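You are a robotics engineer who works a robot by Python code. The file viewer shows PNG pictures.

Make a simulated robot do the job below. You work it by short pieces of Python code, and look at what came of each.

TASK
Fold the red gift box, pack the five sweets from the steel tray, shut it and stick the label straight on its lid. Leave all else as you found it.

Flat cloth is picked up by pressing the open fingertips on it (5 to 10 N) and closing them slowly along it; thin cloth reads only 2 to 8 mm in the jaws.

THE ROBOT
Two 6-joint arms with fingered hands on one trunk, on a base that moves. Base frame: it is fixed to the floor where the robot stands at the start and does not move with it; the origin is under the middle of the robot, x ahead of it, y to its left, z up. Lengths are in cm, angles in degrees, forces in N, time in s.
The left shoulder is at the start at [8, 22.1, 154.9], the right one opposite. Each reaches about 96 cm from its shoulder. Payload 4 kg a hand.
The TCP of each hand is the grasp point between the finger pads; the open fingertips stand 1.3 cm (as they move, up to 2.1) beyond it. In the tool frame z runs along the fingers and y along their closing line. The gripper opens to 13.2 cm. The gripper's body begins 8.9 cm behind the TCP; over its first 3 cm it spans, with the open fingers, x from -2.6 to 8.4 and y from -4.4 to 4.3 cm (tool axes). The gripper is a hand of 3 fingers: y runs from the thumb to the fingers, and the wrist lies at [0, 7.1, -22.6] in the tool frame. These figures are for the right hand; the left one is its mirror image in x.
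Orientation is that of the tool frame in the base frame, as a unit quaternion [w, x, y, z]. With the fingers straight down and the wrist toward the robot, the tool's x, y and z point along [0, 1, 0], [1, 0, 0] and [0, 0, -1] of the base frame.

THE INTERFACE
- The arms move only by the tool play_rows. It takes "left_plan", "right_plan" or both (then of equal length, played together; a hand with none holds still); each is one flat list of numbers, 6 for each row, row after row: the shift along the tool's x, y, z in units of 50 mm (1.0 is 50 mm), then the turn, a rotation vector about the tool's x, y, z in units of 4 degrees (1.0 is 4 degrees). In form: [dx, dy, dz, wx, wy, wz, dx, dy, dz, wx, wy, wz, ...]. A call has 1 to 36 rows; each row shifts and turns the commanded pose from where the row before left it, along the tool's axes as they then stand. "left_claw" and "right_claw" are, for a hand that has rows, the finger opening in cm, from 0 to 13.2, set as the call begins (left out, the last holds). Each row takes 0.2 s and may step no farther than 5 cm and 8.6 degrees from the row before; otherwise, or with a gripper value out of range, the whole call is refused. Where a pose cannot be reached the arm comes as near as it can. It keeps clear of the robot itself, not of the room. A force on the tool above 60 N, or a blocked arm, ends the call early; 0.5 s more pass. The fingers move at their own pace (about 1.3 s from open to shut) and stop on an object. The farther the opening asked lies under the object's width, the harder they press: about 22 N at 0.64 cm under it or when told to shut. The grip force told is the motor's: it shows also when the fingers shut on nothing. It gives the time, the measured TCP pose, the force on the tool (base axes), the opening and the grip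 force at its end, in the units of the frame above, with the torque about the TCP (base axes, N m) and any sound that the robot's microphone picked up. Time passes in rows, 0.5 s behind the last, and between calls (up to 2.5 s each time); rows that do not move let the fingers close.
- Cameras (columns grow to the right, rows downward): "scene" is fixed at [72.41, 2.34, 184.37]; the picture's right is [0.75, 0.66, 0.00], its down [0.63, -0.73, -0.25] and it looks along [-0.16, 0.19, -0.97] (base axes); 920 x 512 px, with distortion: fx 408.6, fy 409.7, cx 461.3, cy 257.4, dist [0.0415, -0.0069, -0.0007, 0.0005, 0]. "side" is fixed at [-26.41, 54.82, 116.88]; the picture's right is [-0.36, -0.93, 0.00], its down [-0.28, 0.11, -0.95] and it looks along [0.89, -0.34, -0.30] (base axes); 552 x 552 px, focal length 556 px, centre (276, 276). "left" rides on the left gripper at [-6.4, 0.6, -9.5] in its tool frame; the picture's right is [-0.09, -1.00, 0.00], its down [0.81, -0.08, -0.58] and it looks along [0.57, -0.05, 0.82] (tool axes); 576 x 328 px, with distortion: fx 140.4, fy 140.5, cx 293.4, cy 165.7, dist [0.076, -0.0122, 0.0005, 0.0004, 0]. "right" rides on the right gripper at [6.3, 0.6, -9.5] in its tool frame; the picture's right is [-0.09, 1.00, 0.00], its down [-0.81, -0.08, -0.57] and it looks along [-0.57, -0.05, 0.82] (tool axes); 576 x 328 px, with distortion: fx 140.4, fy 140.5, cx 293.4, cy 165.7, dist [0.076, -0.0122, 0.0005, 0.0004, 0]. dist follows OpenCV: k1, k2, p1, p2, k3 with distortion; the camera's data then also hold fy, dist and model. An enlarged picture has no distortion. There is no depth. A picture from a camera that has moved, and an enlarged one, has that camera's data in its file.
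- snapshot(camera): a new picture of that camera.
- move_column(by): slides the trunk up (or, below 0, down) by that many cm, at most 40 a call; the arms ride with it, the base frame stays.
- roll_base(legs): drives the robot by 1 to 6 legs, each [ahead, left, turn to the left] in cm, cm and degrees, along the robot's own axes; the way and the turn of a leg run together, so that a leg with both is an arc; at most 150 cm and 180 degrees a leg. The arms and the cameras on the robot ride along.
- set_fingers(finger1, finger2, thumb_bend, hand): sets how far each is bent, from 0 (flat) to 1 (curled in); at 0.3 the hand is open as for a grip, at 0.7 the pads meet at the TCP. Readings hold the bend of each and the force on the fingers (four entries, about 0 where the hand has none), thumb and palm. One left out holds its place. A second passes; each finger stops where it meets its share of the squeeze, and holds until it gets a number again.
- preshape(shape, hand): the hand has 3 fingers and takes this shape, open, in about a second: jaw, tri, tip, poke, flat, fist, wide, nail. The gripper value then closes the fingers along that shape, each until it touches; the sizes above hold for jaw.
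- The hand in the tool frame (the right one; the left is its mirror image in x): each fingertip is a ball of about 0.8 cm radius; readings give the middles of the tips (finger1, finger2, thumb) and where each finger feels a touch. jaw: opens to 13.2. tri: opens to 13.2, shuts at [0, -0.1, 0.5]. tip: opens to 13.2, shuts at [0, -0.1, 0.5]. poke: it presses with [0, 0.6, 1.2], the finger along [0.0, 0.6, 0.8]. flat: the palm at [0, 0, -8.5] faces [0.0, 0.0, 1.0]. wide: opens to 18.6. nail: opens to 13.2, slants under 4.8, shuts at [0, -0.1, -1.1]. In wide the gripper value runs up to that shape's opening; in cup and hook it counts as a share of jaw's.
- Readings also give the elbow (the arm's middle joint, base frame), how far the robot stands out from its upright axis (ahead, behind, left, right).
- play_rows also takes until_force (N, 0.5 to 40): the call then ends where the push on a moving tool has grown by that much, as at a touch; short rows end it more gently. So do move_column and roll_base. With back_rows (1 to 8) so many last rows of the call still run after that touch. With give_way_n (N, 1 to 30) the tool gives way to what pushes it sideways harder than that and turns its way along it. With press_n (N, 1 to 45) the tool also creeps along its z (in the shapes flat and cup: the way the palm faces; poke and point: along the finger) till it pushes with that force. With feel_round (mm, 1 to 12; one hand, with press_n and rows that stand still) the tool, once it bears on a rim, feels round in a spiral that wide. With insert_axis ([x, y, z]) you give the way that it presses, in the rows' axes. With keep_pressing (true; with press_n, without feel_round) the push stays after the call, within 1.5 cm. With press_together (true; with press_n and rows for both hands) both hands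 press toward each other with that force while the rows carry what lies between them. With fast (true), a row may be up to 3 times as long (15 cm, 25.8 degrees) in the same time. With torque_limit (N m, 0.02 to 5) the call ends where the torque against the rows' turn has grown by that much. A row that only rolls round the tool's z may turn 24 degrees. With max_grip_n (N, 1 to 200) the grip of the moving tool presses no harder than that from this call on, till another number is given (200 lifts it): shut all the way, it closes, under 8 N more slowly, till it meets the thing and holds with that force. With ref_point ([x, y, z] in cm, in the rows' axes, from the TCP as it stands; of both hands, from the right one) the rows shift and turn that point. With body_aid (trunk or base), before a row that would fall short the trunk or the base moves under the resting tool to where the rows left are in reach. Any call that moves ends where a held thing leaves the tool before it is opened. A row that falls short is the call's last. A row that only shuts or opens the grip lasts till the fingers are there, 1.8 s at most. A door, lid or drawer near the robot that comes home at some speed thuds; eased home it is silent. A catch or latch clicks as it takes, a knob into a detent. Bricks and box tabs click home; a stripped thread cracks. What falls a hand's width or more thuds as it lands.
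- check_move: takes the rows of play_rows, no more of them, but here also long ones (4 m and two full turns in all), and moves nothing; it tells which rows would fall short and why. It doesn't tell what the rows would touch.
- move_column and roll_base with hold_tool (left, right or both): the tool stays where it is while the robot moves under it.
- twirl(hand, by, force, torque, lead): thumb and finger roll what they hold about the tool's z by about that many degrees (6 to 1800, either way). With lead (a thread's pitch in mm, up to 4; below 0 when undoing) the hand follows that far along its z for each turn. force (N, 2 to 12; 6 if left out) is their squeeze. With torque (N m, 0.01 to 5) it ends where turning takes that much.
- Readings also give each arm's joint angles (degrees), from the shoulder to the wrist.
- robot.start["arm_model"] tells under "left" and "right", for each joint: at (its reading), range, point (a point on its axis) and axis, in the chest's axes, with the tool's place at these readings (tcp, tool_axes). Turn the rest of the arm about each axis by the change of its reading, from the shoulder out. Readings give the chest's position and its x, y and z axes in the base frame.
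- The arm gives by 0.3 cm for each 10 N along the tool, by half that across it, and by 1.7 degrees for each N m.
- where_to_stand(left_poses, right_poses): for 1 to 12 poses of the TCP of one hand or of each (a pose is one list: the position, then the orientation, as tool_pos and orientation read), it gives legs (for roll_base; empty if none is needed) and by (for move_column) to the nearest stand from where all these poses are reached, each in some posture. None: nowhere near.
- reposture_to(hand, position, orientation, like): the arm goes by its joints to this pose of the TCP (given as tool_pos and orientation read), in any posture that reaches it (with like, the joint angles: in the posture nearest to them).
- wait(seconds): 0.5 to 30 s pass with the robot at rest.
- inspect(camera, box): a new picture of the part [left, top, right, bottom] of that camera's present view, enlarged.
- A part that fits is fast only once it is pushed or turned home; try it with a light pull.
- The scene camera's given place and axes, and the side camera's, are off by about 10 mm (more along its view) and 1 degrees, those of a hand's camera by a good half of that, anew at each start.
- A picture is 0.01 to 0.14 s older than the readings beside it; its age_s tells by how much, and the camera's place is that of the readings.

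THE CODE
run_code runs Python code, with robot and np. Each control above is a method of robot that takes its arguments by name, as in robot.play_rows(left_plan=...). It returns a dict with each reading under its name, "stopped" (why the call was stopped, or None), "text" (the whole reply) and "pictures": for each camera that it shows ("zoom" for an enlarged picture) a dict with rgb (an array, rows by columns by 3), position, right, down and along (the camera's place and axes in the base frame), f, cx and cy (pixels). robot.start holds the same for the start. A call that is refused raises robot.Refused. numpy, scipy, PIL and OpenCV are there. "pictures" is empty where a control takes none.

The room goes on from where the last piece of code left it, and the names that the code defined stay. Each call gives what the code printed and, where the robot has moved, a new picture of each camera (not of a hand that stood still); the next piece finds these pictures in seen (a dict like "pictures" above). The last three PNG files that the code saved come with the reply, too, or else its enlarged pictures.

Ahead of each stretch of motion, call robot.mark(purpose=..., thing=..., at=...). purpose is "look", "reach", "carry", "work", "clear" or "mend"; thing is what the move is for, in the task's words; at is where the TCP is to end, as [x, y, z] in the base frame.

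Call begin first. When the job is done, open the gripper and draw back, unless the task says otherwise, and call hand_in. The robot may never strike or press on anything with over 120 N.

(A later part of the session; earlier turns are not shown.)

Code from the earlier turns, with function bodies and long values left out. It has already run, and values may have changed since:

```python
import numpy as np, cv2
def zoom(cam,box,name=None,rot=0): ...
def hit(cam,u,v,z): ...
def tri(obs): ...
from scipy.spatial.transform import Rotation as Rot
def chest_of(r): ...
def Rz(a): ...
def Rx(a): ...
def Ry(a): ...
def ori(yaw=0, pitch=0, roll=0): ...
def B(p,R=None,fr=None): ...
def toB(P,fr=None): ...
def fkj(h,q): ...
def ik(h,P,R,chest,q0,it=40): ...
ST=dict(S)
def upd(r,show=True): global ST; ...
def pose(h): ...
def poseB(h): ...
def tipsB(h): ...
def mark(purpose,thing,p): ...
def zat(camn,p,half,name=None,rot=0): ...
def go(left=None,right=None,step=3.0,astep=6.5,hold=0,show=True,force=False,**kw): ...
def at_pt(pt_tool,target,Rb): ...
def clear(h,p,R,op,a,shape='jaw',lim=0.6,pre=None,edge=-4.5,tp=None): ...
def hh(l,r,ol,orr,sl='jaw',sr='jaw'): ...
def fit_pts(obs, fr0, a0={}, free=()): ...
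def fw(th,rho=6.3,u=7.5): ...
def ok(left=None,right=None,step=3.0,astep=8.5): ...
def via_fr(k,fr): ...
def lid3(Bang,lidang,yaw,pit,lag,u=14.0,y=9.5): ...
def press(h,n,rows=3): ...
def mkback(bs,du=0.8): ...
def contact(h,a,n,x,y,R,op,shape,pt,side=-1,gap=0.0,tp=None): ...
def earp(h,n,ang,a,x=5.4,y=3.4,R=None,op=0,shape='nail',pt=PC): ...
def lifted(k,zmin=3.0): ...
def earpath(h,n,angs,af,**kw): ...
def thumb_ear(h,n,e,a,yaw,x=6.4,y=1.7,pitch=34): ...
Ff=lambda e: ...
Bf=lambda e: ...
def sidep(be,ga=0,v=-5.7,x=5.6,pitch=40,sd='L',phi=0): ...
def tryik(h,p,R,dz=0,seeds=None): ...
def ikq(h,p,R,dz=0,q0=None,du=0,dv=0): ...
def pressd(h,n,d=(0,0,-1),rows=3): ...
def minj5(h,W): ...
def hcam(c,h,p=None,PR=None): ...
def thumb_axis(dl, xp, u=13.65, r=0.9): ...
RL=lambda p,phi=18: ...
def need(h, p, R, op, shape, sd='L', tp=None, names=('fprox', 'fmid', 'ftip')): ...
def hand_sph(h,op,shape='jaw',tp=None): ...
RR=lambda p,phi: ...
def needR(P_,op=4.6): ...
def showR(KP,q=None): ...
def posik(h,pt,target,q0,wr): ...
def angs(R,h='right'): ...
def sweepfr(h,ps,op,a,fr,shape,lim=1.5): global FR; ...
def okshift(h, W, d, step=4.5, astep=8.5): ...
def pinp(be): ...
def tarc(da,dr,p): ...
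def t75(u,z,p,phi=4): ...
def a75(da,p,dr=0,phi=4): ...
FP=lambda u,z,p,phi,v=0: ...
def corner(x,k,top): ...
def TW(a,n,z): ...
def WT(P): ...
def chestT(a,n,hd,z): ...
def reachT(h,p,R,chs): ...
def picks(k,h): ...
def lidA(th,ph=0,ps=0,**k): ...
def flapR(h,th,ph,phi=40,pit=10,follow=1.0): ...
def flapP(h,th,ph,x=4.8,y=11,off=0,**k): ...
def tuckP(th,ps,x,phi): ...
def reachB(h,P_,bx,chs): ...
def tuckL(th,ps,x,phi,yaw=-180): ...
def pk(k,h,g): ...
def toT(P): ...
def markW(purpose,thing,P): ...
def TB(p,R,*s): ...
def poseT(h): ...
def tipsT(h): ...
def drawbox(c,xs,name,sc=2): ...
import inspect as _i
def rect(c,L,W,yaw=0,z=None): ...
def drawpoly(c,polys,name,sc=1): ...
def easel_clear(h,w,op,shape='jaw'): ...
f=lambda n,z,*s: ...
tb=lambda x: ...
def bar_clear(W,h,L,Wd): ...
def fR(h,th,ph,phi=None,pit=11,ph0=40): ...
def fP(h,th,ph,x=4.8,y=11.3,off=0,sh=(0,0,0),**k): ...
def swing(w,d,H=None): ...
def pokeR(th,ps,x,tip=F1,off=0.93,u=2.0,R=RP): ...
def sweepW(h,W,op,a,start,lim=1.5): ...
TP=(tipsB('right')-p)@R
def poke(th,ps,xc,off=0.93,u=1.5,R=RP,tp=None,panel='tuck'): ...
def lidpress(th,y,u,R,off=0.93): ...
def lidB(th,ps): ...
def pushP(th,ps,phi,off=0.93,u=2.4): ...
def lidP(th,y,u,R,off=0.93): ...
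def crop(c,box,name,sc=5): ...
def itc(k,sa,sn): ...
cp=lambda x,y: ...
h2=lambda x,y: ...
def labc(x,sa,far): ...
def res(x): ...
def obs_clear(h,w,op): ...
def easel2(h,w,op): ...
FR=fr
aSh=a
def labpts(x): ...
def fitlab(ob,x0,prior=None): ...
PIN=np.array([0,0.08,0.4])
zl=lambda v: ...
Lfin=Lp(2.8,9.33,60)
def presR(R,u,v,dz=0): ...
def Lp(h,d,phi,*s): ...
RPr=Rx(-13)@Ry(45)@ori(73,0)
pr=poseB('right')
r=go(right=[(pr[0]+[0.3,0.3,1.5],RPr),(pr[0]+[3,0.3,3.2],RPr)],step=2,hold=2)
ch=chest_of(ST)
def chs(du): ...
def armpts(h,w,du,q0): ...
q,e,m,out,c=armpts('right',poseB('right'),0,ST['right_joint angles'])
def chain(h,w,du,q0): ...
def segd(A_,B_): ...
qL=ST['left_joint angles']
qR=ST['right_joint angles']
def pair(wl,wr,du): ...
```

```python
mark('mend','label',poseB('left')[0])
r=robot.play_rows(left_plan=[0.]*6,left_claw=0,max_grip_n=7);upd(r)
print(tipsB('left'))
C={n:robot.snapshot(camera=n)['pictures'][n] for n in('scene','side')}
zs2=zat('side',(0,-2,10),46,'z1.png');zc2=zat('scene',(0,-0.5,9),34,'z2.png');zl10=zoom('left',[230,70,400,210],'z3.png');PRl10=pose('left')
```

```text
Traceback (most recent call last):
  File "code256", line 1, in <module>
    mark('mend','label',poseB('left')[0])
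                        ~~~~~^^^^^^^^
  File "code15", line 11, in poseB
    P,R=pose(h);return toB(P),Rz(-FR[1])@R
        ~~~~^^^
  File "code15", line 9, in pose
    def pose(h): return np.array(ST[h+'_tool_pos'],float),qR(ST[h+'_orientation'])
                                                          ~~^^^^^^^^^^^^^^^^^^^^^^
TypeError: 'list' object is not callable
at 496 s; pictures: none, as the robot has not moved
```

```python
qRight0=qR;qLeft0=qL
def qR(q): return Rot.from_quat([q[1],q[2],q[3],q[0]]).as_matrix()
def pair(wl,wr,du):
    l=chain('left',wl,du,ST['left_joint angles']);r_=chain('right',wr,du,ST['right_joint angles'])
    return segd(l[3][1:],r_[3][1:]),hh(wl,wr,1.6,.1),'L',np.round(l[0]).astype(int).tolist(),l[1:3],'R',np.round(r_[0]).astype(int).tolist(),r_[1:3]
print(poseB('left'),poseB('right')[1]@RPr.T)
assert np.allclose(poseB('right')[1]@RPr.T,np.eye(3),atol=0.03)
mark('mend','label',poseB('left')[0])
r=robot.play_rows(left_plan=[0.]*6,left_claw=0,max_grip_n=7);upd(r)
print(tipsB('left'))
C={n:robot.snapshot(camera=n)['pictures'][n] for n in('scene','side')}
zs2=zat('side',(0,-2,10),46,'z1.png');zc2=zat('scene',(0,-0.5,9),34,'z2.png');zl10=zoom('left',[230,70,400,210],'z3.png');PRl10=pose('left')
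```

```text
(array([-0.34, -6.77, 12.  ]), array([[-1.  , -0.  , -0.01],
       [-0.01,  0.48,  0.88],
       [ 0.  ,  0.88, -0.48]])) [[ 1. -0. -0.]
 [ 0.  1. -0.]
 [ 0.  0.  1.]]
t 497.0 stopped: None
  left tcp [-0.34 -6.76 11.99] F [-0.13 -0.48 -0.9 ] open 0.66 grip 3.2 ff [0.1, 0.2, 0.0, 0.0, 1.2, 0.1] q [-67  20   0  65 -20 -77  70]
  right tcp [ 4.84  3.47 12.74] F [-1.02 -0.15  0.7 ] open 0.02 grip 14.1 ff [0.0, 0.0, 0.0, 0.0, 0.0, 0.0] q [  19   31    0   54   -2 -109  -96]
    left_mean force : [-0.18, 0.13, 0.0]
    left_touch : [None, None, [-0.19, -0.69, 0.21]]
    right_mean force : [0.18, 0.03, -0.11]
    left joints allow a turn about the tool's z of : [80.0, -80.0]
[[ 0.88 -6.13 12.27]
 [-1.58 -6.14 12.39]
 [-0.36 -7.28 10.57]]
at 498 s; pictures: scene, left, side, z1.png, z2.png, z3.png
```

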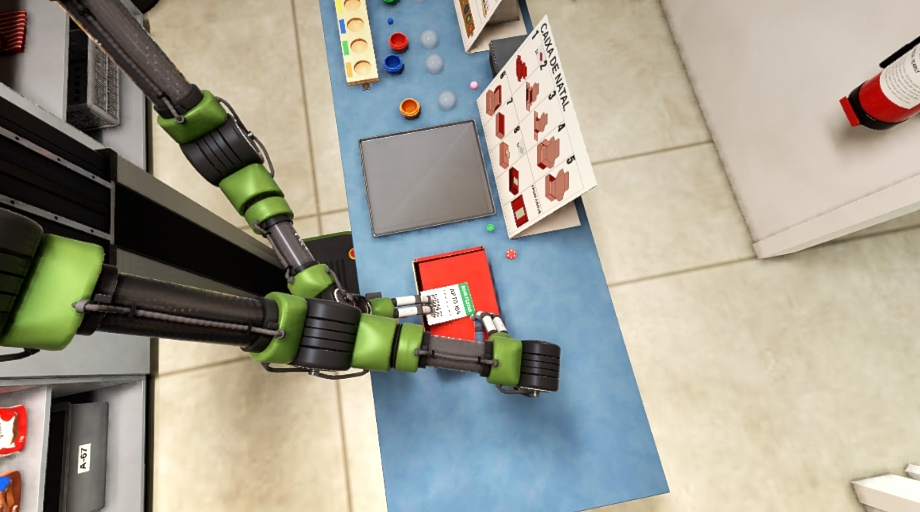

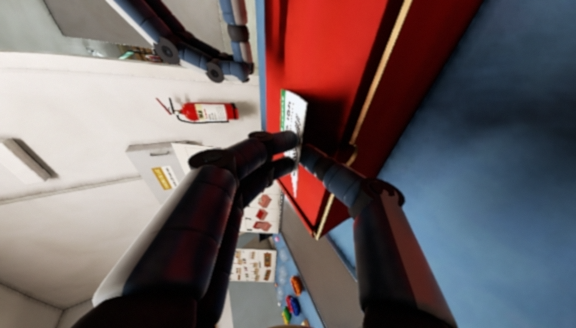

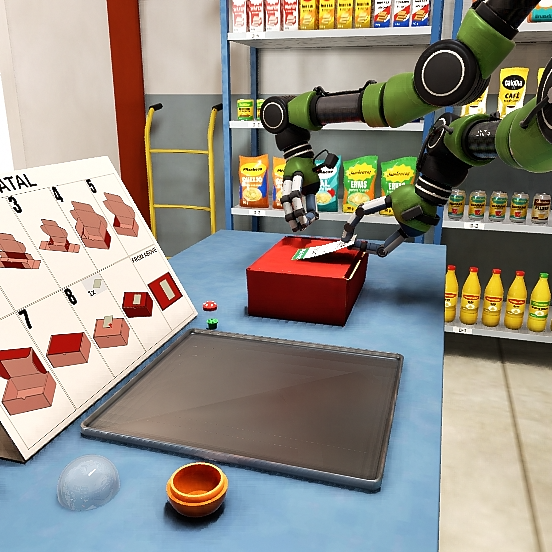

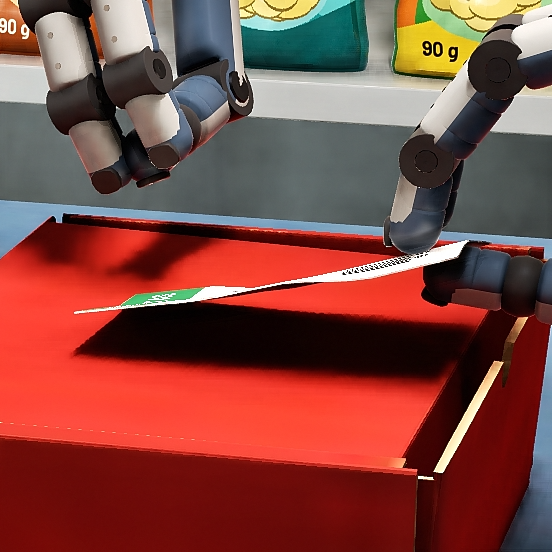

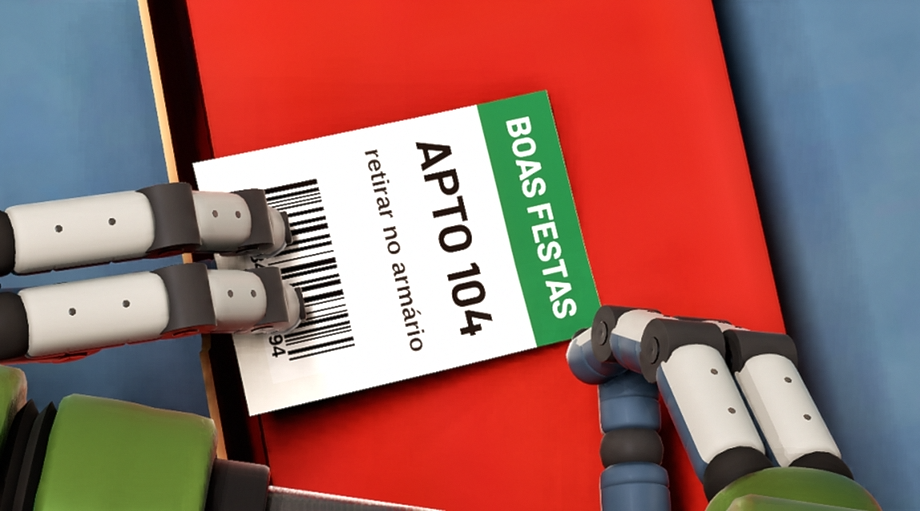

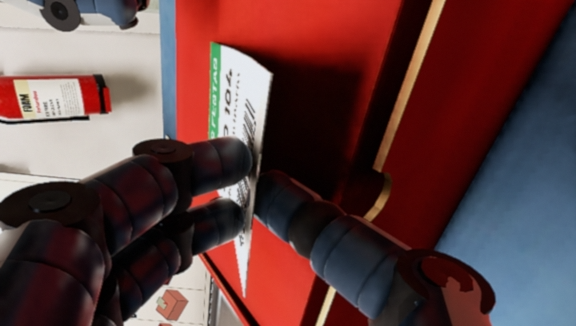

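```python
r=robot.wait(seconds=1.0);upd(r)
print(tipsB('left'),ST['left_fingertips'])
C={n:robot.snapshot(camera=n)['pictures'][n] for n in('scene','side')}
zs2=zat('side',(0,-2,10),46,'z1.png');zc2=zat('scene',(0,-0.5,9),34,'z2.png');zl10=zoom('left',[230,70,400,210],'z3.png');PRl10=pose('left')
```

```text
t 501.0 stopped: None
  left tcp [-0.34 -6.76 11.99] F [-0.02 -0.14 -0.5 ] open 0.02 grip 6.8 ff [2.7, 2.6, 0.0, 0.1, 4.2, 0.0] q [-67  20   0  65 -20 -77  70]
  right tcp [ 4.85  3.48 12.74] F [-0.27 -0.46 -0.5 ] open 0.02 grip 14.2 ff [0.0, 0.0, 0.0, 0.0, 0.0, 0.0] q [  19   31    0   54   -2 -109  -96]
    left_mean force : [-0.02, 0.15, 0.07]
    left_touch : [[-1.24, -0.27, 0.36], [1.21, -0.41, 0.38], [-0.04, -0.39, 0.46]]
    right_mean force : [-0.05, 0.03, -0.19]
[[ 0.8  -6.29 12.05]
 [-1.58 -6.12 12.07]
 [-0.38 -7.06 10.85]] [[-1.14, 0.28, 0.38], [1.24, 0.38, 0.53], [0.04, -1.14, 0.29]]
at 502 s; pictures: scene, side, z1.png, z2.png, z3.png
```

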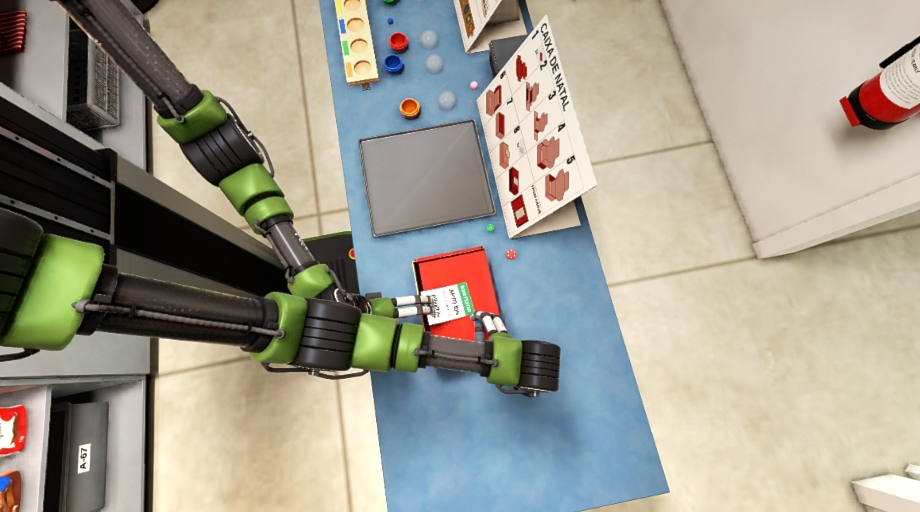

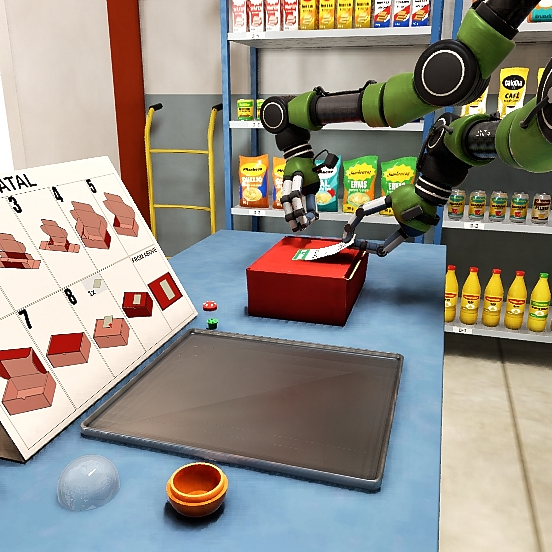

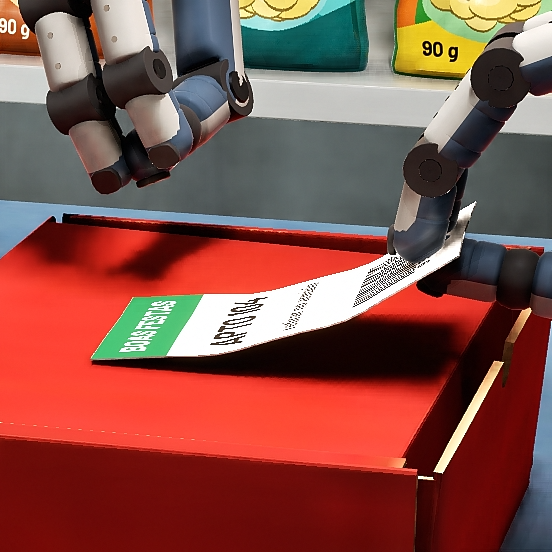

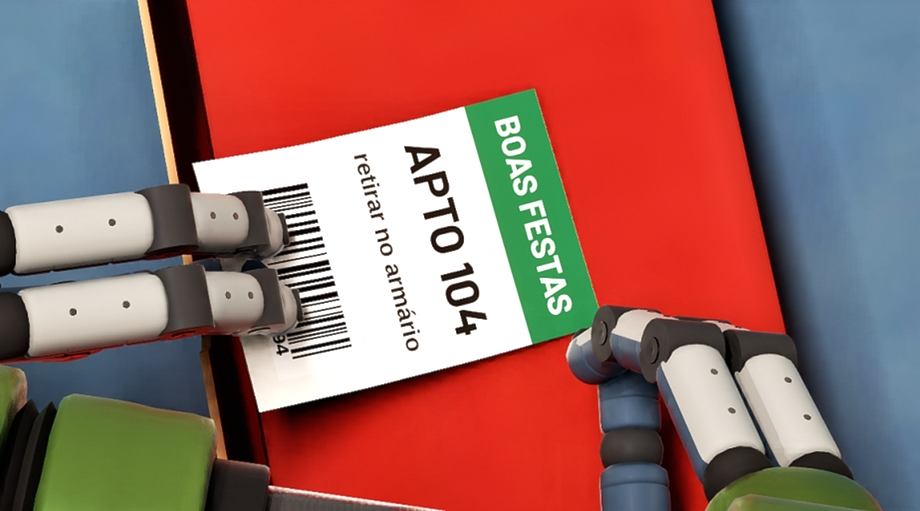

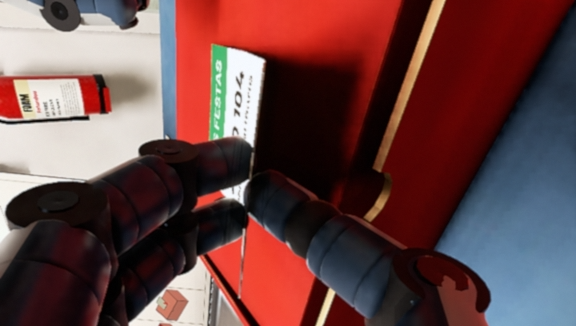

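```python
a_,b_=toB(hit(zc2,192,162,82+12.1)),toB(hit(zc2,259,412,82+12.1));print('near',a_,b_,(a_+b_)/2,np.degrees(np.arctan2(b_[1]-a_[1],b_[0]-a_[0])))
a_,b_=toB(hit(zc2,535,89,82+8.2)),toB(hit(zc2,597,306,82+8.2));print('far',a_,b_,np.degrees(np.arctan2(b_[1]-a_[1],b_[0]-a_[0])))
print(toB(tri([(zc2,535,89),(zs2,91,360)])[0]),toB(tri([(zc2,259,412),(zs2,476,202)])[0]))
print(ST['robot x, y, heading'],FR)
zoom('scene',[180,180,420,420],'z1.png');
```

```text
near [-3.97 -7.89 12.1 ] [ 3.66 -7.24 12.1 ] [-0.15 -7.57 12.1 ] 4.8675175264661386
far [-4.89  2.71  8.2 ] [2.1  3.22 8.2 ] 4.18325568481185
[-4.85  2.68  8.38] [ 3.64 -7.26 11.89]
[11.6, -12.84, 52.3] ((np.float64(62.032217760660636), np.float64(12.447736033607807)), np.float64(-37.63765172852352))
at 504 s; pictures: z1.png
```

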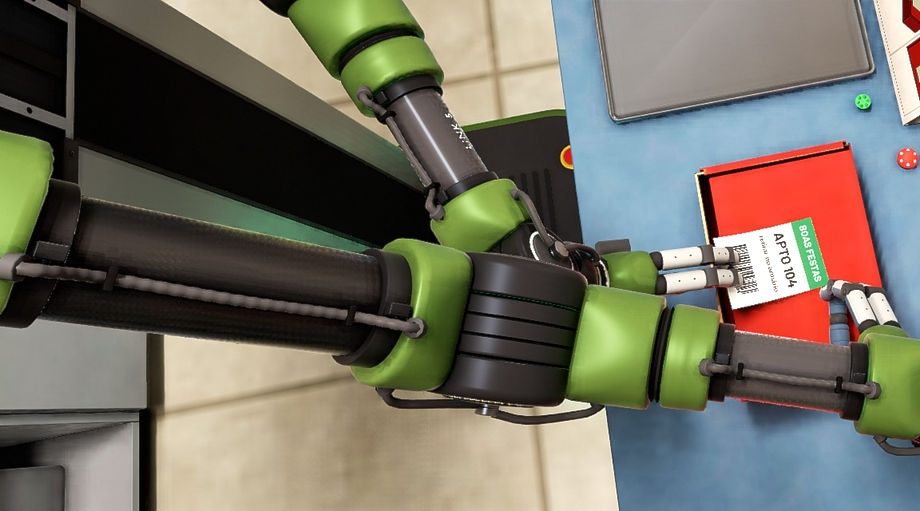

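```python
mark('mend','label',poseB('left')[0])
r=robot.roll_base(legs=[[0,-22,0]],hold_tool='both');upd(r)
print(ST['robot x, y, heading'],ST['chest position'],tipsB('left'))
ch=chest_of(ST)
C={n:robot.snapshot(camera=n)['pictures'][n] for n in('scene','side')}
zs2=zat('side',(0,-2,10),46);zc2=zat('scene',(0,-0.5,9),34)
tp_=[rect(t+[0,0,0],1.6,1.6) for t in tipsB('left')]
drawpoly(zs2,[np.array([t+0.8*np.array([0,np.cos(k),np.sin(k)]) for k in np.linspace(0,6.3,14)]) for t in list(tipsB('left'))+list(tipsB('right'))],'z1.png')
drawpoly(zc2,[np.array([t+0.8*np.array([np.cos(k),np.sin(k),0]) for k in np.linspace(0,6.3,14)]) for t in list(tipsB('left'))+list(tipsB('right'))],'z2.png')
```

```text
t 508.9 stopped: None
  left tcp [-0.55 -6.87 12.11] F [ 0.22  0.04 -0.5 ] open 0.0 grip 7.2 ff [2.4, 2.7, 0.0, 0.0, 4.8, 0.0] q [-51 -10   0 102 -17 -78  53]
  right tcp [ 4.85  3.58 12.87] F [-0.16 -0.12  0.1 ] open 0.02 grip 14.0 ff [0.0, 0.0, 0.0, 0.1, 0.0, 0.0] q [  -4   25    0   64    8 -112  -72]
    left_touch : [[-1.23, -0.31, 0.38], [1.08, -0.37, 0.38], [-0.03, -0.31, 0.5]]
[28.35, -26.69, 52.4] [28.94, -26.15, 151.71] [[ 0.69 -6.26 12.06]
 [-1.77 -6.4  12.06]
 [-0.59 -7.17 10.97]]
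at 509 s; pictures: scene, side, z1.png, z2.png
```

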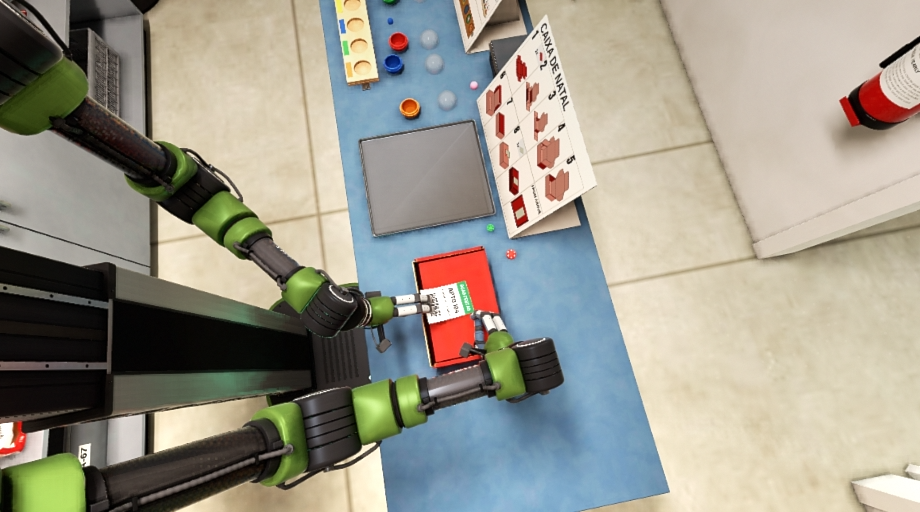

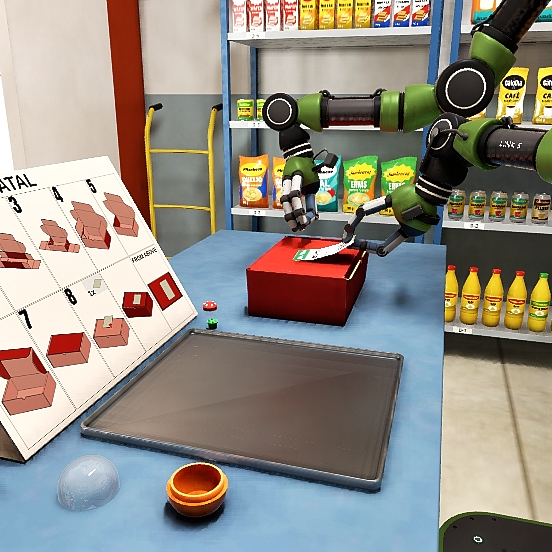

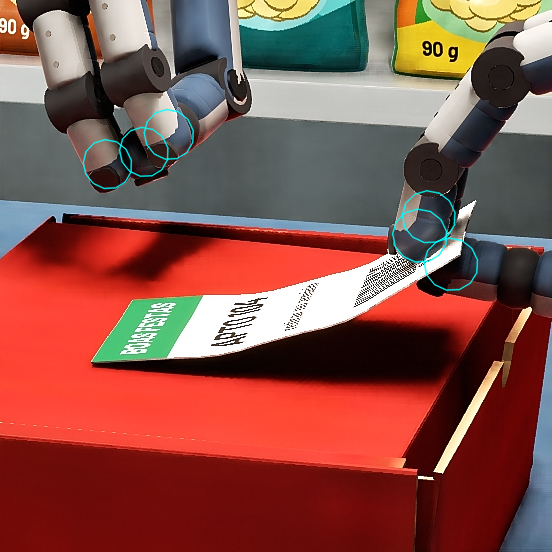

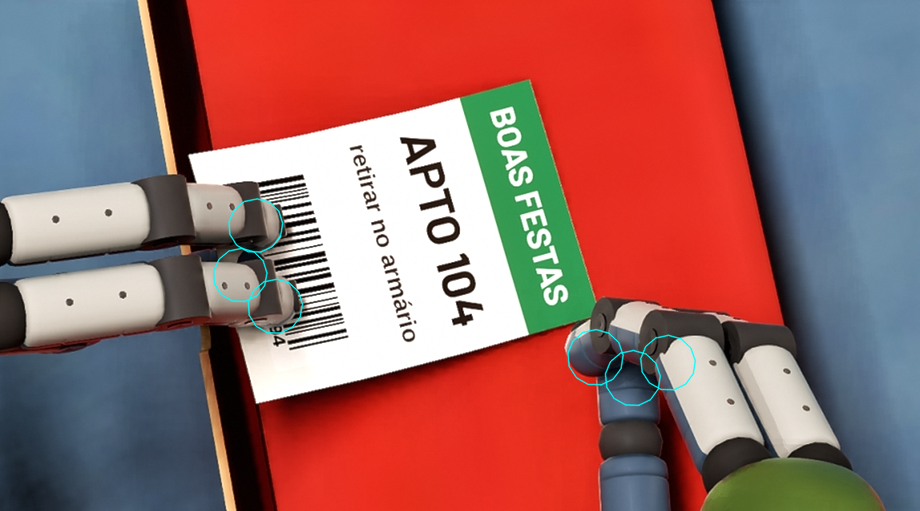

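```python
PIN2=np.array([0,-0.36,0.42])
YAWL=-5.2
def Lq(v,z,phi,u=-0.05,*s): return at_pt(PIN2,(u,v,z),Rz(YAWL)@Rx(phi)@ori(0,0))+tuple(s)
pl=poseB('left');print('pinch now',pl[0]+pl[1]@PIN2)
Lf=Lq(-2.85,10.15,43,-0.25)
print(clear('left',*Lf,0.0,aSh,lim=1.5,edge=-30),clear('left',*Lf,1.2,aSh,lim=1.5,edge=-30))
FM=np.array([0,7.4,0.5])
for ln in(10,15,20):
    RO=Rx(1.6)@Ry(ln)@ori(90,0);wr=at_pt(FM,(0,2.8,zl(2.8)+0.85),RO)
    print(ln,wr[0],clear('right',*wr,13.2,aSh,lim=2,edge=-30),hh(Lf,wr,1.2,13.2),pair(Lf,wr,0)[0],ikq('right',*wr),ok(left=[Lf,(Lf[0]+[0,0,0.01],Lf[1],0.002)],right=[(wr[0]+[5,2,4],RO,1.5),wr])[1][:120])
```

```text
pinch now [-0.55 -6.68 11.59]
{'F': ('tprox', 1.3), 'lid': ('ttip', 1.1)} {'F': ('tprox', 1.1), 'lid': ('ttip', 0.8)}
10 [7.37 2.82 8.24] {'BR': ('ttip', 1.3), 'lid': ('ftip', 0.1), 'R': ('ttip', 1.1), 'sR': ('ttip', 1.1), 'iR': ('ttip', 1.7)} (1.4, 'ftip', 'fmid') 10.0 ([-18, 15, 0, 76, -29, -99, -74], 16, np.float64(0.0)) every row is in reach
15 [7.28 2.84 7.6 ] {'BR': ('ttip', 1.1), 'lid': ('ftip', 0.1), 'dR': ('ttip', 1.8), 'R': ('ttip', 0.8), 'sR': ('ttip', 1.0), 'iR': ('ttip', 1.4)} (1.5, 'ftip', 'fmid') 11.4 ([-16, 15, 0, 76, -25, -96, -75], 19, np.float64(0.0)) every row is in reach
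20 [7.12 2.86 6.97] {'BR': ('ttip', 0.7), 'lid': ('ftip', 0.1), 'dR': ('ttip', 1.4), 'R': ('ttip', 0.5), 'sR': ('ttip', 1.1), 'iR': ('ttip', 1.1)} (1.5, 'ftip', 'fmid') 12.8 ([-14, 14, 0, 76, -20, -93, -77], 22, np.float64(0.0)) every row is in reach
at 511 s; pictures: scene, side
```

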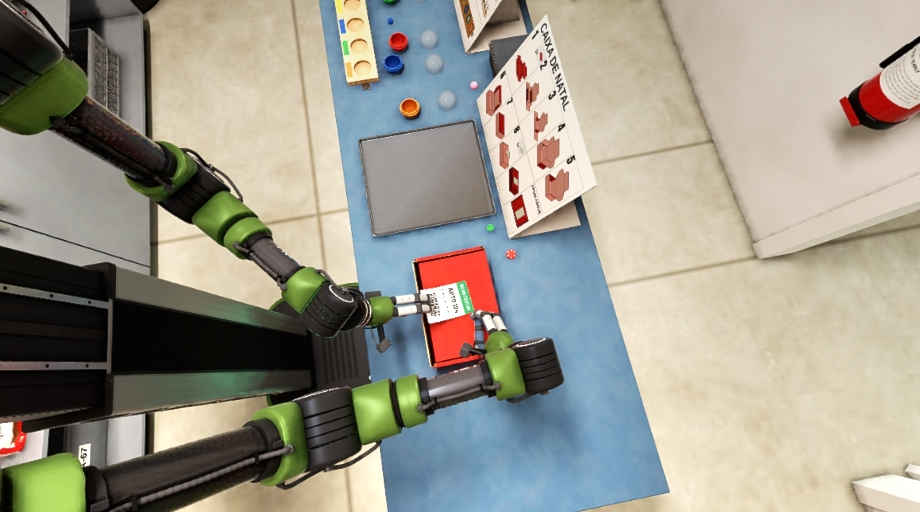

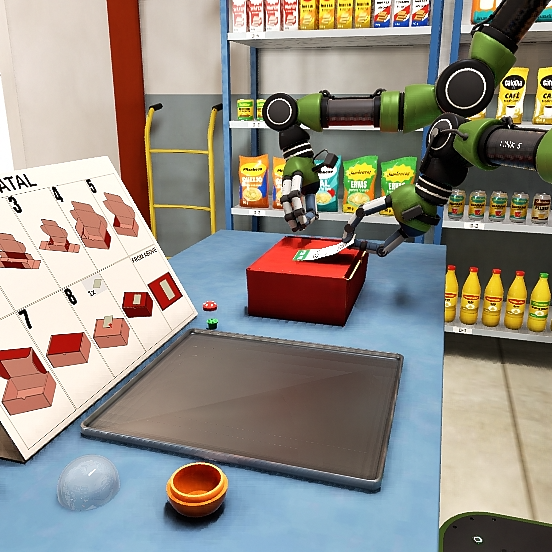

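```python
fl=toB(tri([(zc2,530,80),(zs2,91,362)])[0]);frr=toB(tri([(zc2,596,313),(zs2,133,299)])[0]);nr=toB(tri([(zc2,256,403),(zs2,477,200)])[0]);nl=toB(hit(zc2,190,154,82+nr[2]+0.15))
print(fl,frr,nl,nr)
d=(frr-fl)/np.linalg.norm(frr-fl)+(nr-nl)/np.linalg.norm(nr-nl);d/=np.linalg.norm(d);print(d,np.degrees(np.arctan2(d[1],d[0])))
pl=poseB('left');pin=pl[0]+pl[1]@PIN2
ax=np.cross(d,[1,0,0]);Rfix=Rot.from_rotvec(ax/np.linalg.norm(ax)*np.arcsin(np.linalg.norm(ax))).as_matrix()
R61=Rfix@pl[1];off=Rfix@((nl+nr)/2-pin);print('near edge middle from the pinch',off,np.linalg.norm(off[1:]))
```

```text
[-5.16  2.59  8.41] [2.32 3.17 8.37] [-4.21 -7.9  12.16] [ 3.38 -7.31 12.01]
[ 1.    0.08 -0.01] 4.432693495097612
near edge middle from the pinch [ 0.06 -0.93  0.49] 1.0564194289999396
at 511 s; pictures: none, as the robot has not moved
```

```python
def Lq(v,z,phi,u=-0.06,*s): return at_pt(PIN2,(u,v,z),Rx(phi-61)@R61)+tuple(s)
Wl=[Lq(-4.7,11.45,58,-0.25),Lq(-3.7,10.85,51),Lq(-3.15,10.15,43)]
RO=Rx(1.6)@Ry(15)@ori(90,0);wr=at_pt(FM,(0.4,2.85,zl(2.8)+0.85),RO)
Wr=[(np.array([8,4.5,14.8]),Rx(-6)@Ry(30)@ori(82,0)),(wr[0]+[4.5,1.2,4.5],RO)]
print([clear('left',w[0],w[1],0,aSh,lim=1.0,edge=-30) for w in Wl],ok(left=Wl,right=Wr),hh(Wl[-1],Wr[-1],.1,13.2))
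mark('mend','label',Wl[-1][0])
r=go(left=Wl,right=Wr,step=1.0,astep=5,right_claw=13.2)
pl=poseB('left');print(pl[0]+pl[1]@PIN2,tipsB('right'))
C={n:robot.snapshot(camera=n)['pictures'][n] for n in('scene','side')}
zs2=zat('side',(0,-1,10),46,'z1.png');zc2=zat('scene',(0,0.5,9),34,'z2.png');zr=zoom('right',[220,60,480,220],'z3.png')
```

```text
[{}, {}, {}] (True, 'every row is in reach') (4.8, 'fmid', 'ftip')
t 516.0 stopped: None
  left tcp [-0.01 -3.11 10.99] F [-2.78 -3.28  6.7 ] open 0.25 grip 7.2 ff [4.0, 3.0, 0.0, 0.0, 8.1, 0.0] q [-38  -1   0  98   0 -92  35]
  right tcp [11.86  4.   11.99] F [ 0.13  0.48 -0.7 ] open 13.16 grip 0.1 ff [0.0, 0.1, 0.1, 0.1, 0.0, 0.0] q [ -10   14    0   85  -25 -100  -84]
    left_touch : [[-1.22, -0.12, 0.25], [1.15, -0.18, 0.16], [0.0, -0.27, 0.41]]
    left joints allow a turn about the tool's z of : [220.0, -120.0]
    right joints allow a turn about the tool's z of : [20.0, -80.0]
[ 0.02 -3.08 10.44] [[ 4.66  2.76 13.37]
 [ 4.53  5.25 13.36]
 [18.98  4.04  9.67]]
at 516 s; pictures: scene, right, left, side, z1.png, z2.png, z3.png
```

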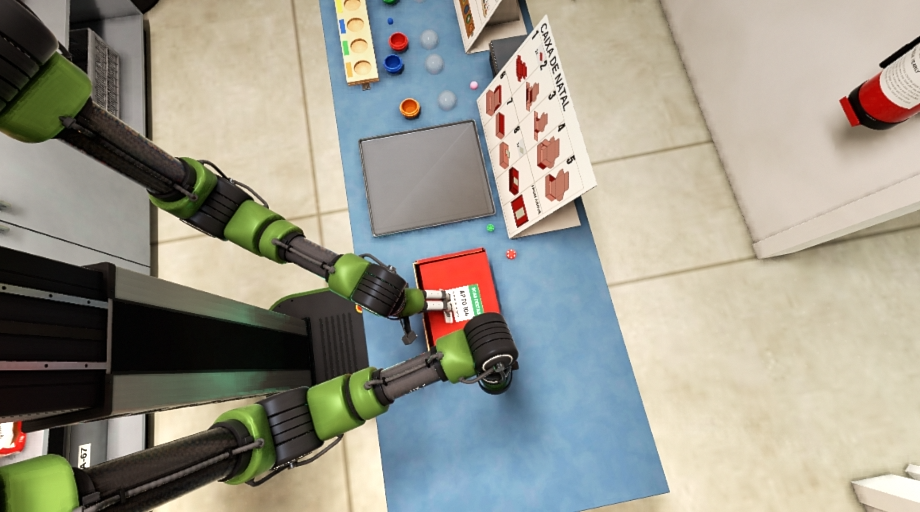

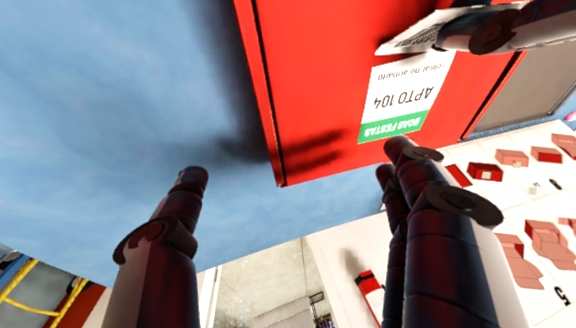

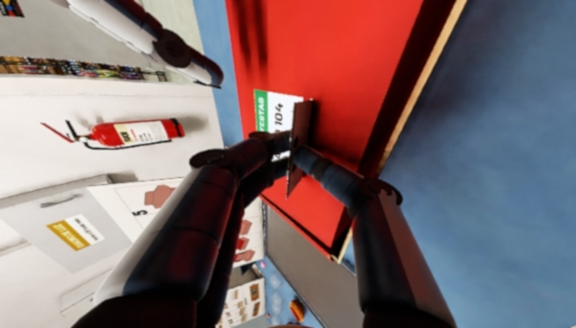

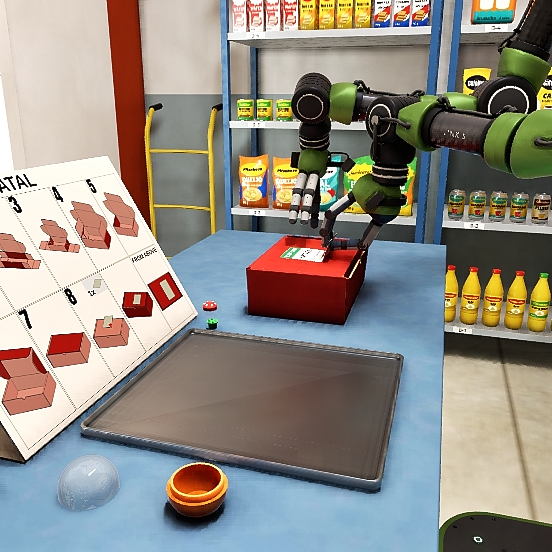

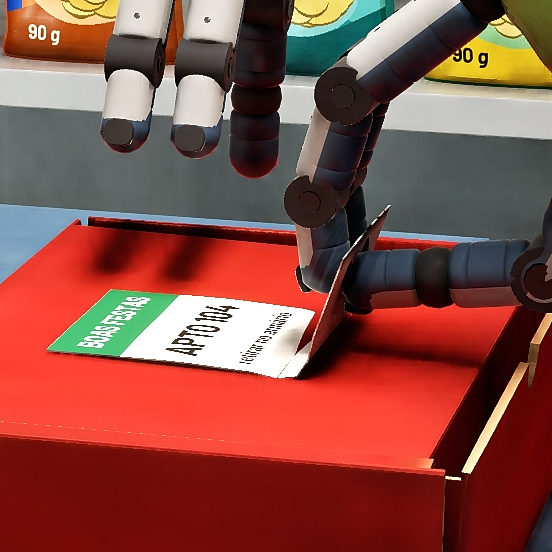

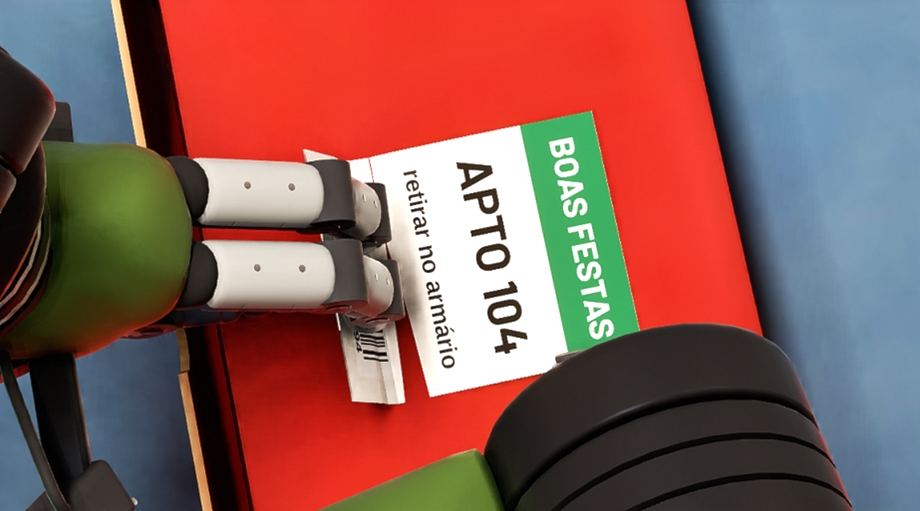

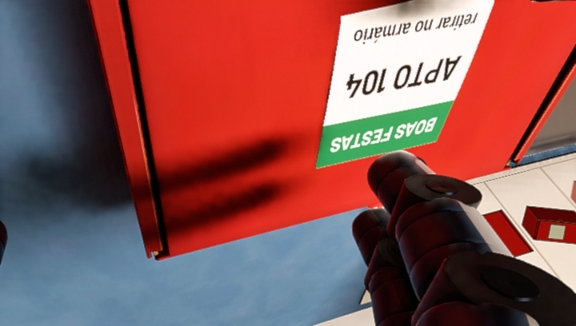

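```python
zc3=zat('scene',(0,-1.5,9),17,'z1.png')
zr3=zoom('right',[345,0,485,90],'z2.png')
zl3c=zoom('left',[230,75,360,205],'z3.png')
print(r['text'])
```

```text
time_s: 516.0
left_tool_pos: [60.13, 9.99, 92.99]
left_orientation: [0.147, 0.321, 0.872, 0.339]
left_force: [-4.2, -0.9, 6.7]
left_wrist_torque: [0.0, 0.02, 0.05]
left_opening: 0.25
left_finger_force: 7.2
left_shape: jaw
left_bend: [0.72, 0.72, 0.68]
left_finger forces: [4.0, 3.0, 0.0, 0.0, 8.1, 0.0]
left_fingertips: [[-1.16, 0.42, 0.37], [1.15, 0.35, 0.37], [0.05, -0.86, 0.2]]
left_touch: [[-1.22, -0.12, 0.25], [1.15, -0.18, 0.16], [0.0, -0.27, 0.41]]
left_joint angles: [-38.3, -1.0, 0.0, 97.5, -0.1, -92.5, 34.8]
left_elbow: [18.8, -5.77, 114.04]
right_tool_pos: [73.87, 8.37, 93.99]
right_orientation: [-0.043, -0.439, 0.889, 0.125]
right_force: [0.4, 0.3, -0.7]
right_wrist_torque: [-0.01, -0.01, 0.0]
right_opening: 13.16
right_finger_force: 0.1
right_shape: jaw
right_bend: [0.3, 0.3, 0.3]
right_finger forces: [0.0, 0.1, 0.1, 0.1, 0.0, 0.0]
right_fingertips: [[1.2, 7.33, 0.5], [-1.29, 7.43, 0.63], [0.03, -7.47, 0.39]]
right_joint angles: [-10.2, 13.7, 0.0, 85.0, -25.3, -100.5, -83.6]
right_elbow: [57.09, -22.1, 116.06]
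left joints allow a turn about the tool's z of: [220.0, -120.0]
right joints allow a turn about the tool's z of: [20.0, -80.0]
trunk travel left (down, up): [-77.0, 7.0]
robot x, y, heading: [28.33, -26.68, 52.5]
stands out: [58.8, 29.0, 32.2, 30.4]
chest position: [28.79, -26.08, 151.68]
chest axes: [[0.6108, 0.7918, -0.001], [-0.7918, 0.6108, -0.0001], [0.0006, 0.0009, 1.0]]
at 516 s; pictures: z1.png, z2.png, z3.png
```

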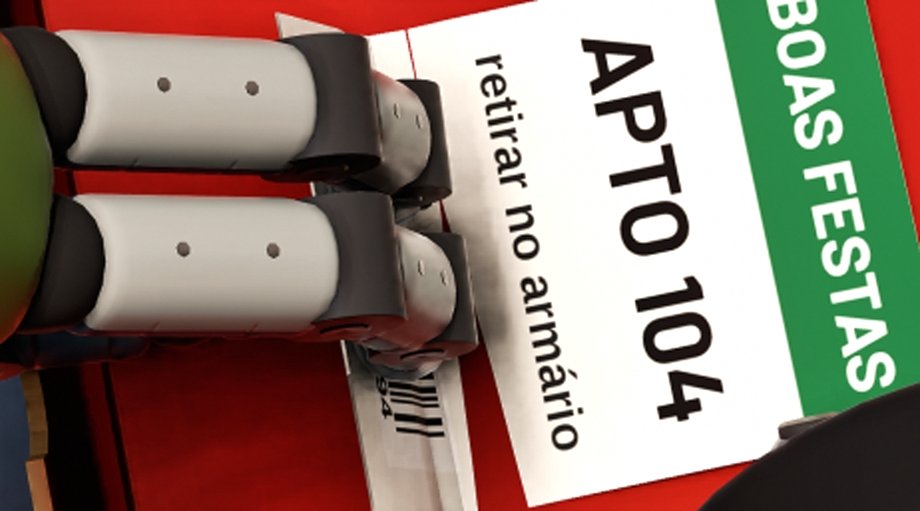

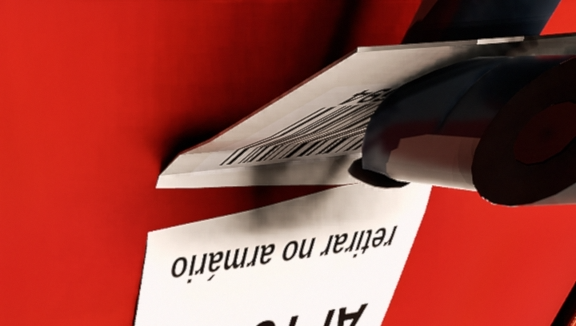

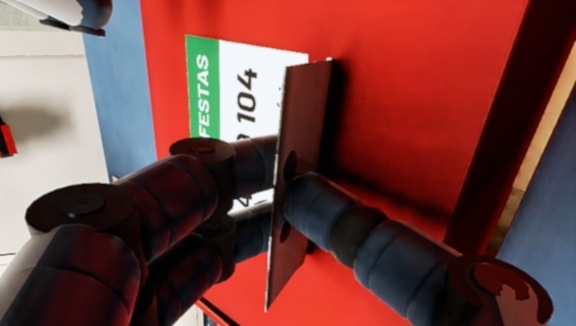

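```python
zc4=zat('scene',(0,0,8),62,'z1.png')
zs4=zat('side',(-4,0,6),70,'z2.png')
zr4=zoom('right',[215,0,555,200],'z3.png')
```

```text
at 516 s; pictures: z1.png, z2.png, z3.png
```

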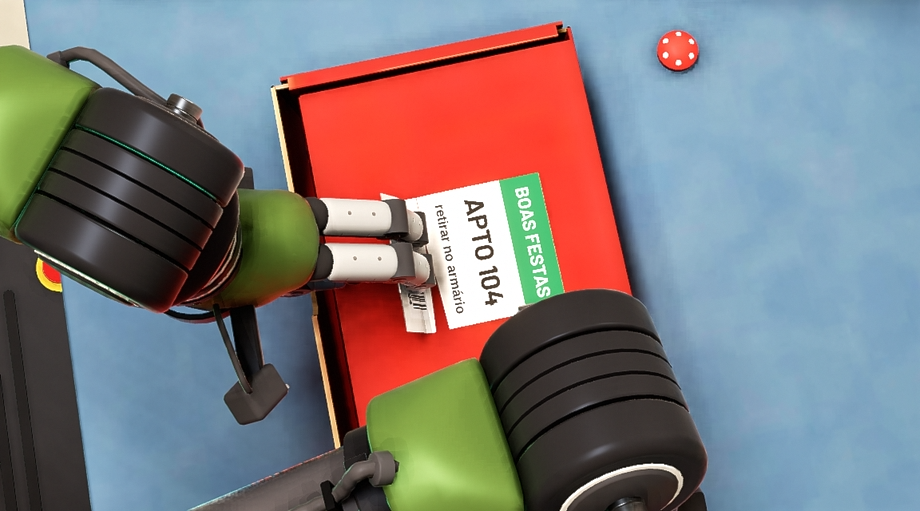

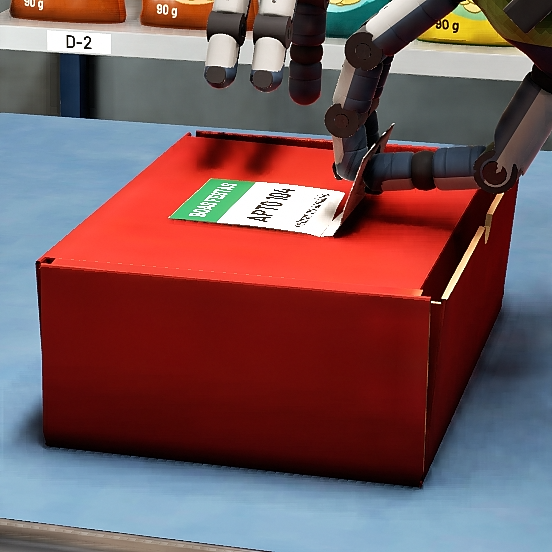

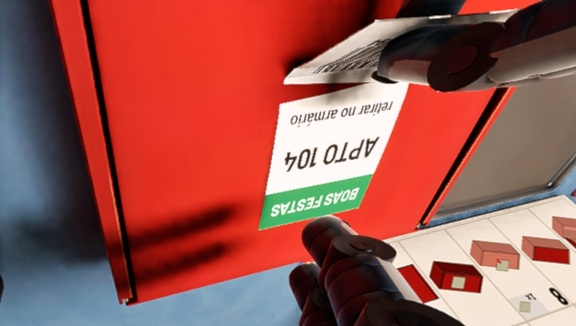

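```python
zrc=hcam(zr4,'right')
obs=[(zc4,('lid',-11.6,16.05,-0.125),(299,96)),(zc4,('L',-8.25,8.35,-0.125),(561,22)),(zc4,('L',-8.25,-8.35,-0.125),(281,78)),(zc4,('B',-12.35,8.1,-0.125),(569,27)),(zc4,('F',-12.35,-8.1,-0.125),(271,88)),
     (zs4,('B',-12.35,8.1,-0.125),(36,262)),(zs4,('L',-8.25,-8.35,-0.125),(431,297)),(zs4,('F',-12.35,-8.1,-0.125),(441,302)),(zs4,('R',8.25,8.35,-0.125),(196,131)),
     (zrc,('R',8.25,8.35,-0.125),(119,303)),(zrc,('B',12.35,8.1,-0.125),(128,306)),(zrc,('B',-12.35,8.1,-0.125),(423,229))]
fr,a=fit_pts(obs,FR,aSh,free=('B','F'));print(toB(np.array([*fr[0],82])),fr[1]-FR[1])
FRprev=FR;FR=fr
def ang(p,q): return round(float(np.degrees(np.arctan2(q[1]-p[1],q[0]-p[0]))),1)
e1,e2=toB(hit(zc4,570,30,82+8.33)),toB(hit(zc4,632,293,82+8.33));print('back edge',e1,e2,ang(e1,e2))
e1,e2=toB(hit(zc4,299,96,82+7.95)),toB(hit(zc4,358,425,82+7.95));print('front edge',e1,e2,ang(e1,e2))
FL_=toB(hit(zc2,592,111,82+8.25));NL=toB(hit(zc2,369,158,82+8.08));NR=toB(hit(zc2,431,397,82+8.08));FRr=toB(hit(zc2,638,328,82+8.25))
print('far-left',FL_,'split left',NL,'split right',NR,'far edge',ang(FL_,FRr),'split',ang(NL,NR),'left side',ang(NL,FL_)-90,np.linalg.norm(FL_-NL))
print('right cam',[toB(hit(zrc,*px,82+zz)) for px,zz in(((258,230),8.25),((359,208),8.25),((280,104),8.08))])
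print('near part, right end',toB(hit(zc2,404,403,82+8.08)),toB(hit(zc2,389,404,82+8.1)),toB(tri([(zc2,351,401),(zs2,390,204)])[0]),toB(tri([(zc2,303,149),(zs2,344,262)])[0]))
pl=poseB('left');print(pl[0]+pl[1]@PIN2)
```

```text
fit [62.47 12.31] -37.41 {'B': 88.1, 'F': 87.0, 'lid': 94.5, 'FL': 90.0, 'FR': 90.0, 'dR': 89.0, 'BR': 90.0, 'BL': 90.0, 'L': 90.0, 'iL': 180.0, 'R': 90.0, 'iR': 180.0, 'dL': 89.0, 'tuck': 84.0} res 0.37
[0.43 0.16 0.  ] 0.22507114823309848
back edge [-12.13   8.66   8.33] [3.41 8.77 8.33] 0.4
front edge [-11.51  -7.41   7.95] [ 7.39 -7.49  7.95] -0.2
far-left [-4.32  5.13  8.25] split left [-4.29 -1.94  8.08] split right [ 3.31 -1.51  8.08] far edge -0.3 split 3.3 left side 0.20000000000000284 7.072203317816237
right cam [array([3.3 , 5.01, 8.25]), array([-4.18,  5.02,  8.25]), array([ 3.25, -1.51,  8.08])]
near part, right end [ 3.32 -2.35  8.08] [ 3.26 -2.8   8.1 ] [ 3.34 -3.83 11.74] [-4.27 -3.83 11.73]
[-0.43 -3.24 10.44]
at 516 s; pictures: none, as the robot has not moved
```

```python
pl=poseB('left')
wl=(pl[0]+[-0.2,-1.05,-0.28],pl[1])
wr=at_pt(FM,(0.2,1.7,zl(1.7)+0.85),RO)
print(clear('right',*wr,13.2,aSh,lim=2,edge=-30),hh(wl,wr,1.2,13.2),ok(left=[wl],right=[(wr[0]+[0.6,0.2,2.2],RO),wr]))
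mark('work','label, pressed onto the lid',wr[0])
r=go(left=[wl],right=[(wr[0]+[0.7,0.3,2.6],RO),(wr[0]+[0,0,0.6],RO)],step=2,hold=2)
pl=poseB('left');print(pl[0]+pl[1]@PIN2,tipsB('right'))
C={n:robot.snapshot(camera=n)['pictures'][n] for n in('scene','side')}
zs2=zat('side',(0,-1,10),46,'z1.png');zc2=zat('scene',(0,0,9),34,'z2.png');zr=zoom('right',[280,10,540,200],'z3.png')
```

```text
{'BR': ('ttip', 1.3), 'lid': ('ftip', 0.1), 'dR': ('ttip', 2.0), 'R': ('ttip', 1.0), 'sR': ('ttip', 1.2), 'iR': ('ttip', 1.6)} (1.9, 'ftip', 'fmid') (True, 'every row is in reach')
t 518.5 stopped: None
  left tcp [-0.71 -4.39 10.47] F [ 2.27 -1.16  1.4 ] open 0.0 grip 7.0 ff [3.5, 2.0, 0.0, 0.0, 5.4, 0.0] q [-39  -2   0  98   0 -92  36]
  right tcp [7.72 1.77 8.06] F [-0.16 -0.12 -0.2 ] open 13.16 grip 0.1 ff [0.1, 0.0, 0.0, 0.0, 0.0, 0.0] q [-15  12   0  81 -24 -98 -77]
    left_mean force : [1.33, -2.52, 1.73]
    left_touch : [[-1.15, -0.23, 0.46], [1.13, -0.36, 0.48], [0.04, -0.4, 0.37]]
    right_mean force : [0.04, 0.07, -0.09]
    left joints allow a turn about the tool's z of : [50.0, -110.0]
    right joints allow a turn about the tool's z of : [30.0, -90.0]
[-0.69 -4.37  9.92] [[ 0.51  0.57  9.47]
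 [ 0.39  3.06  9.43]
 [14.82  1.77  5.72]]
at 518 s; pictures: scene, right, left, side, z1.png, z2.png, z3.png
```

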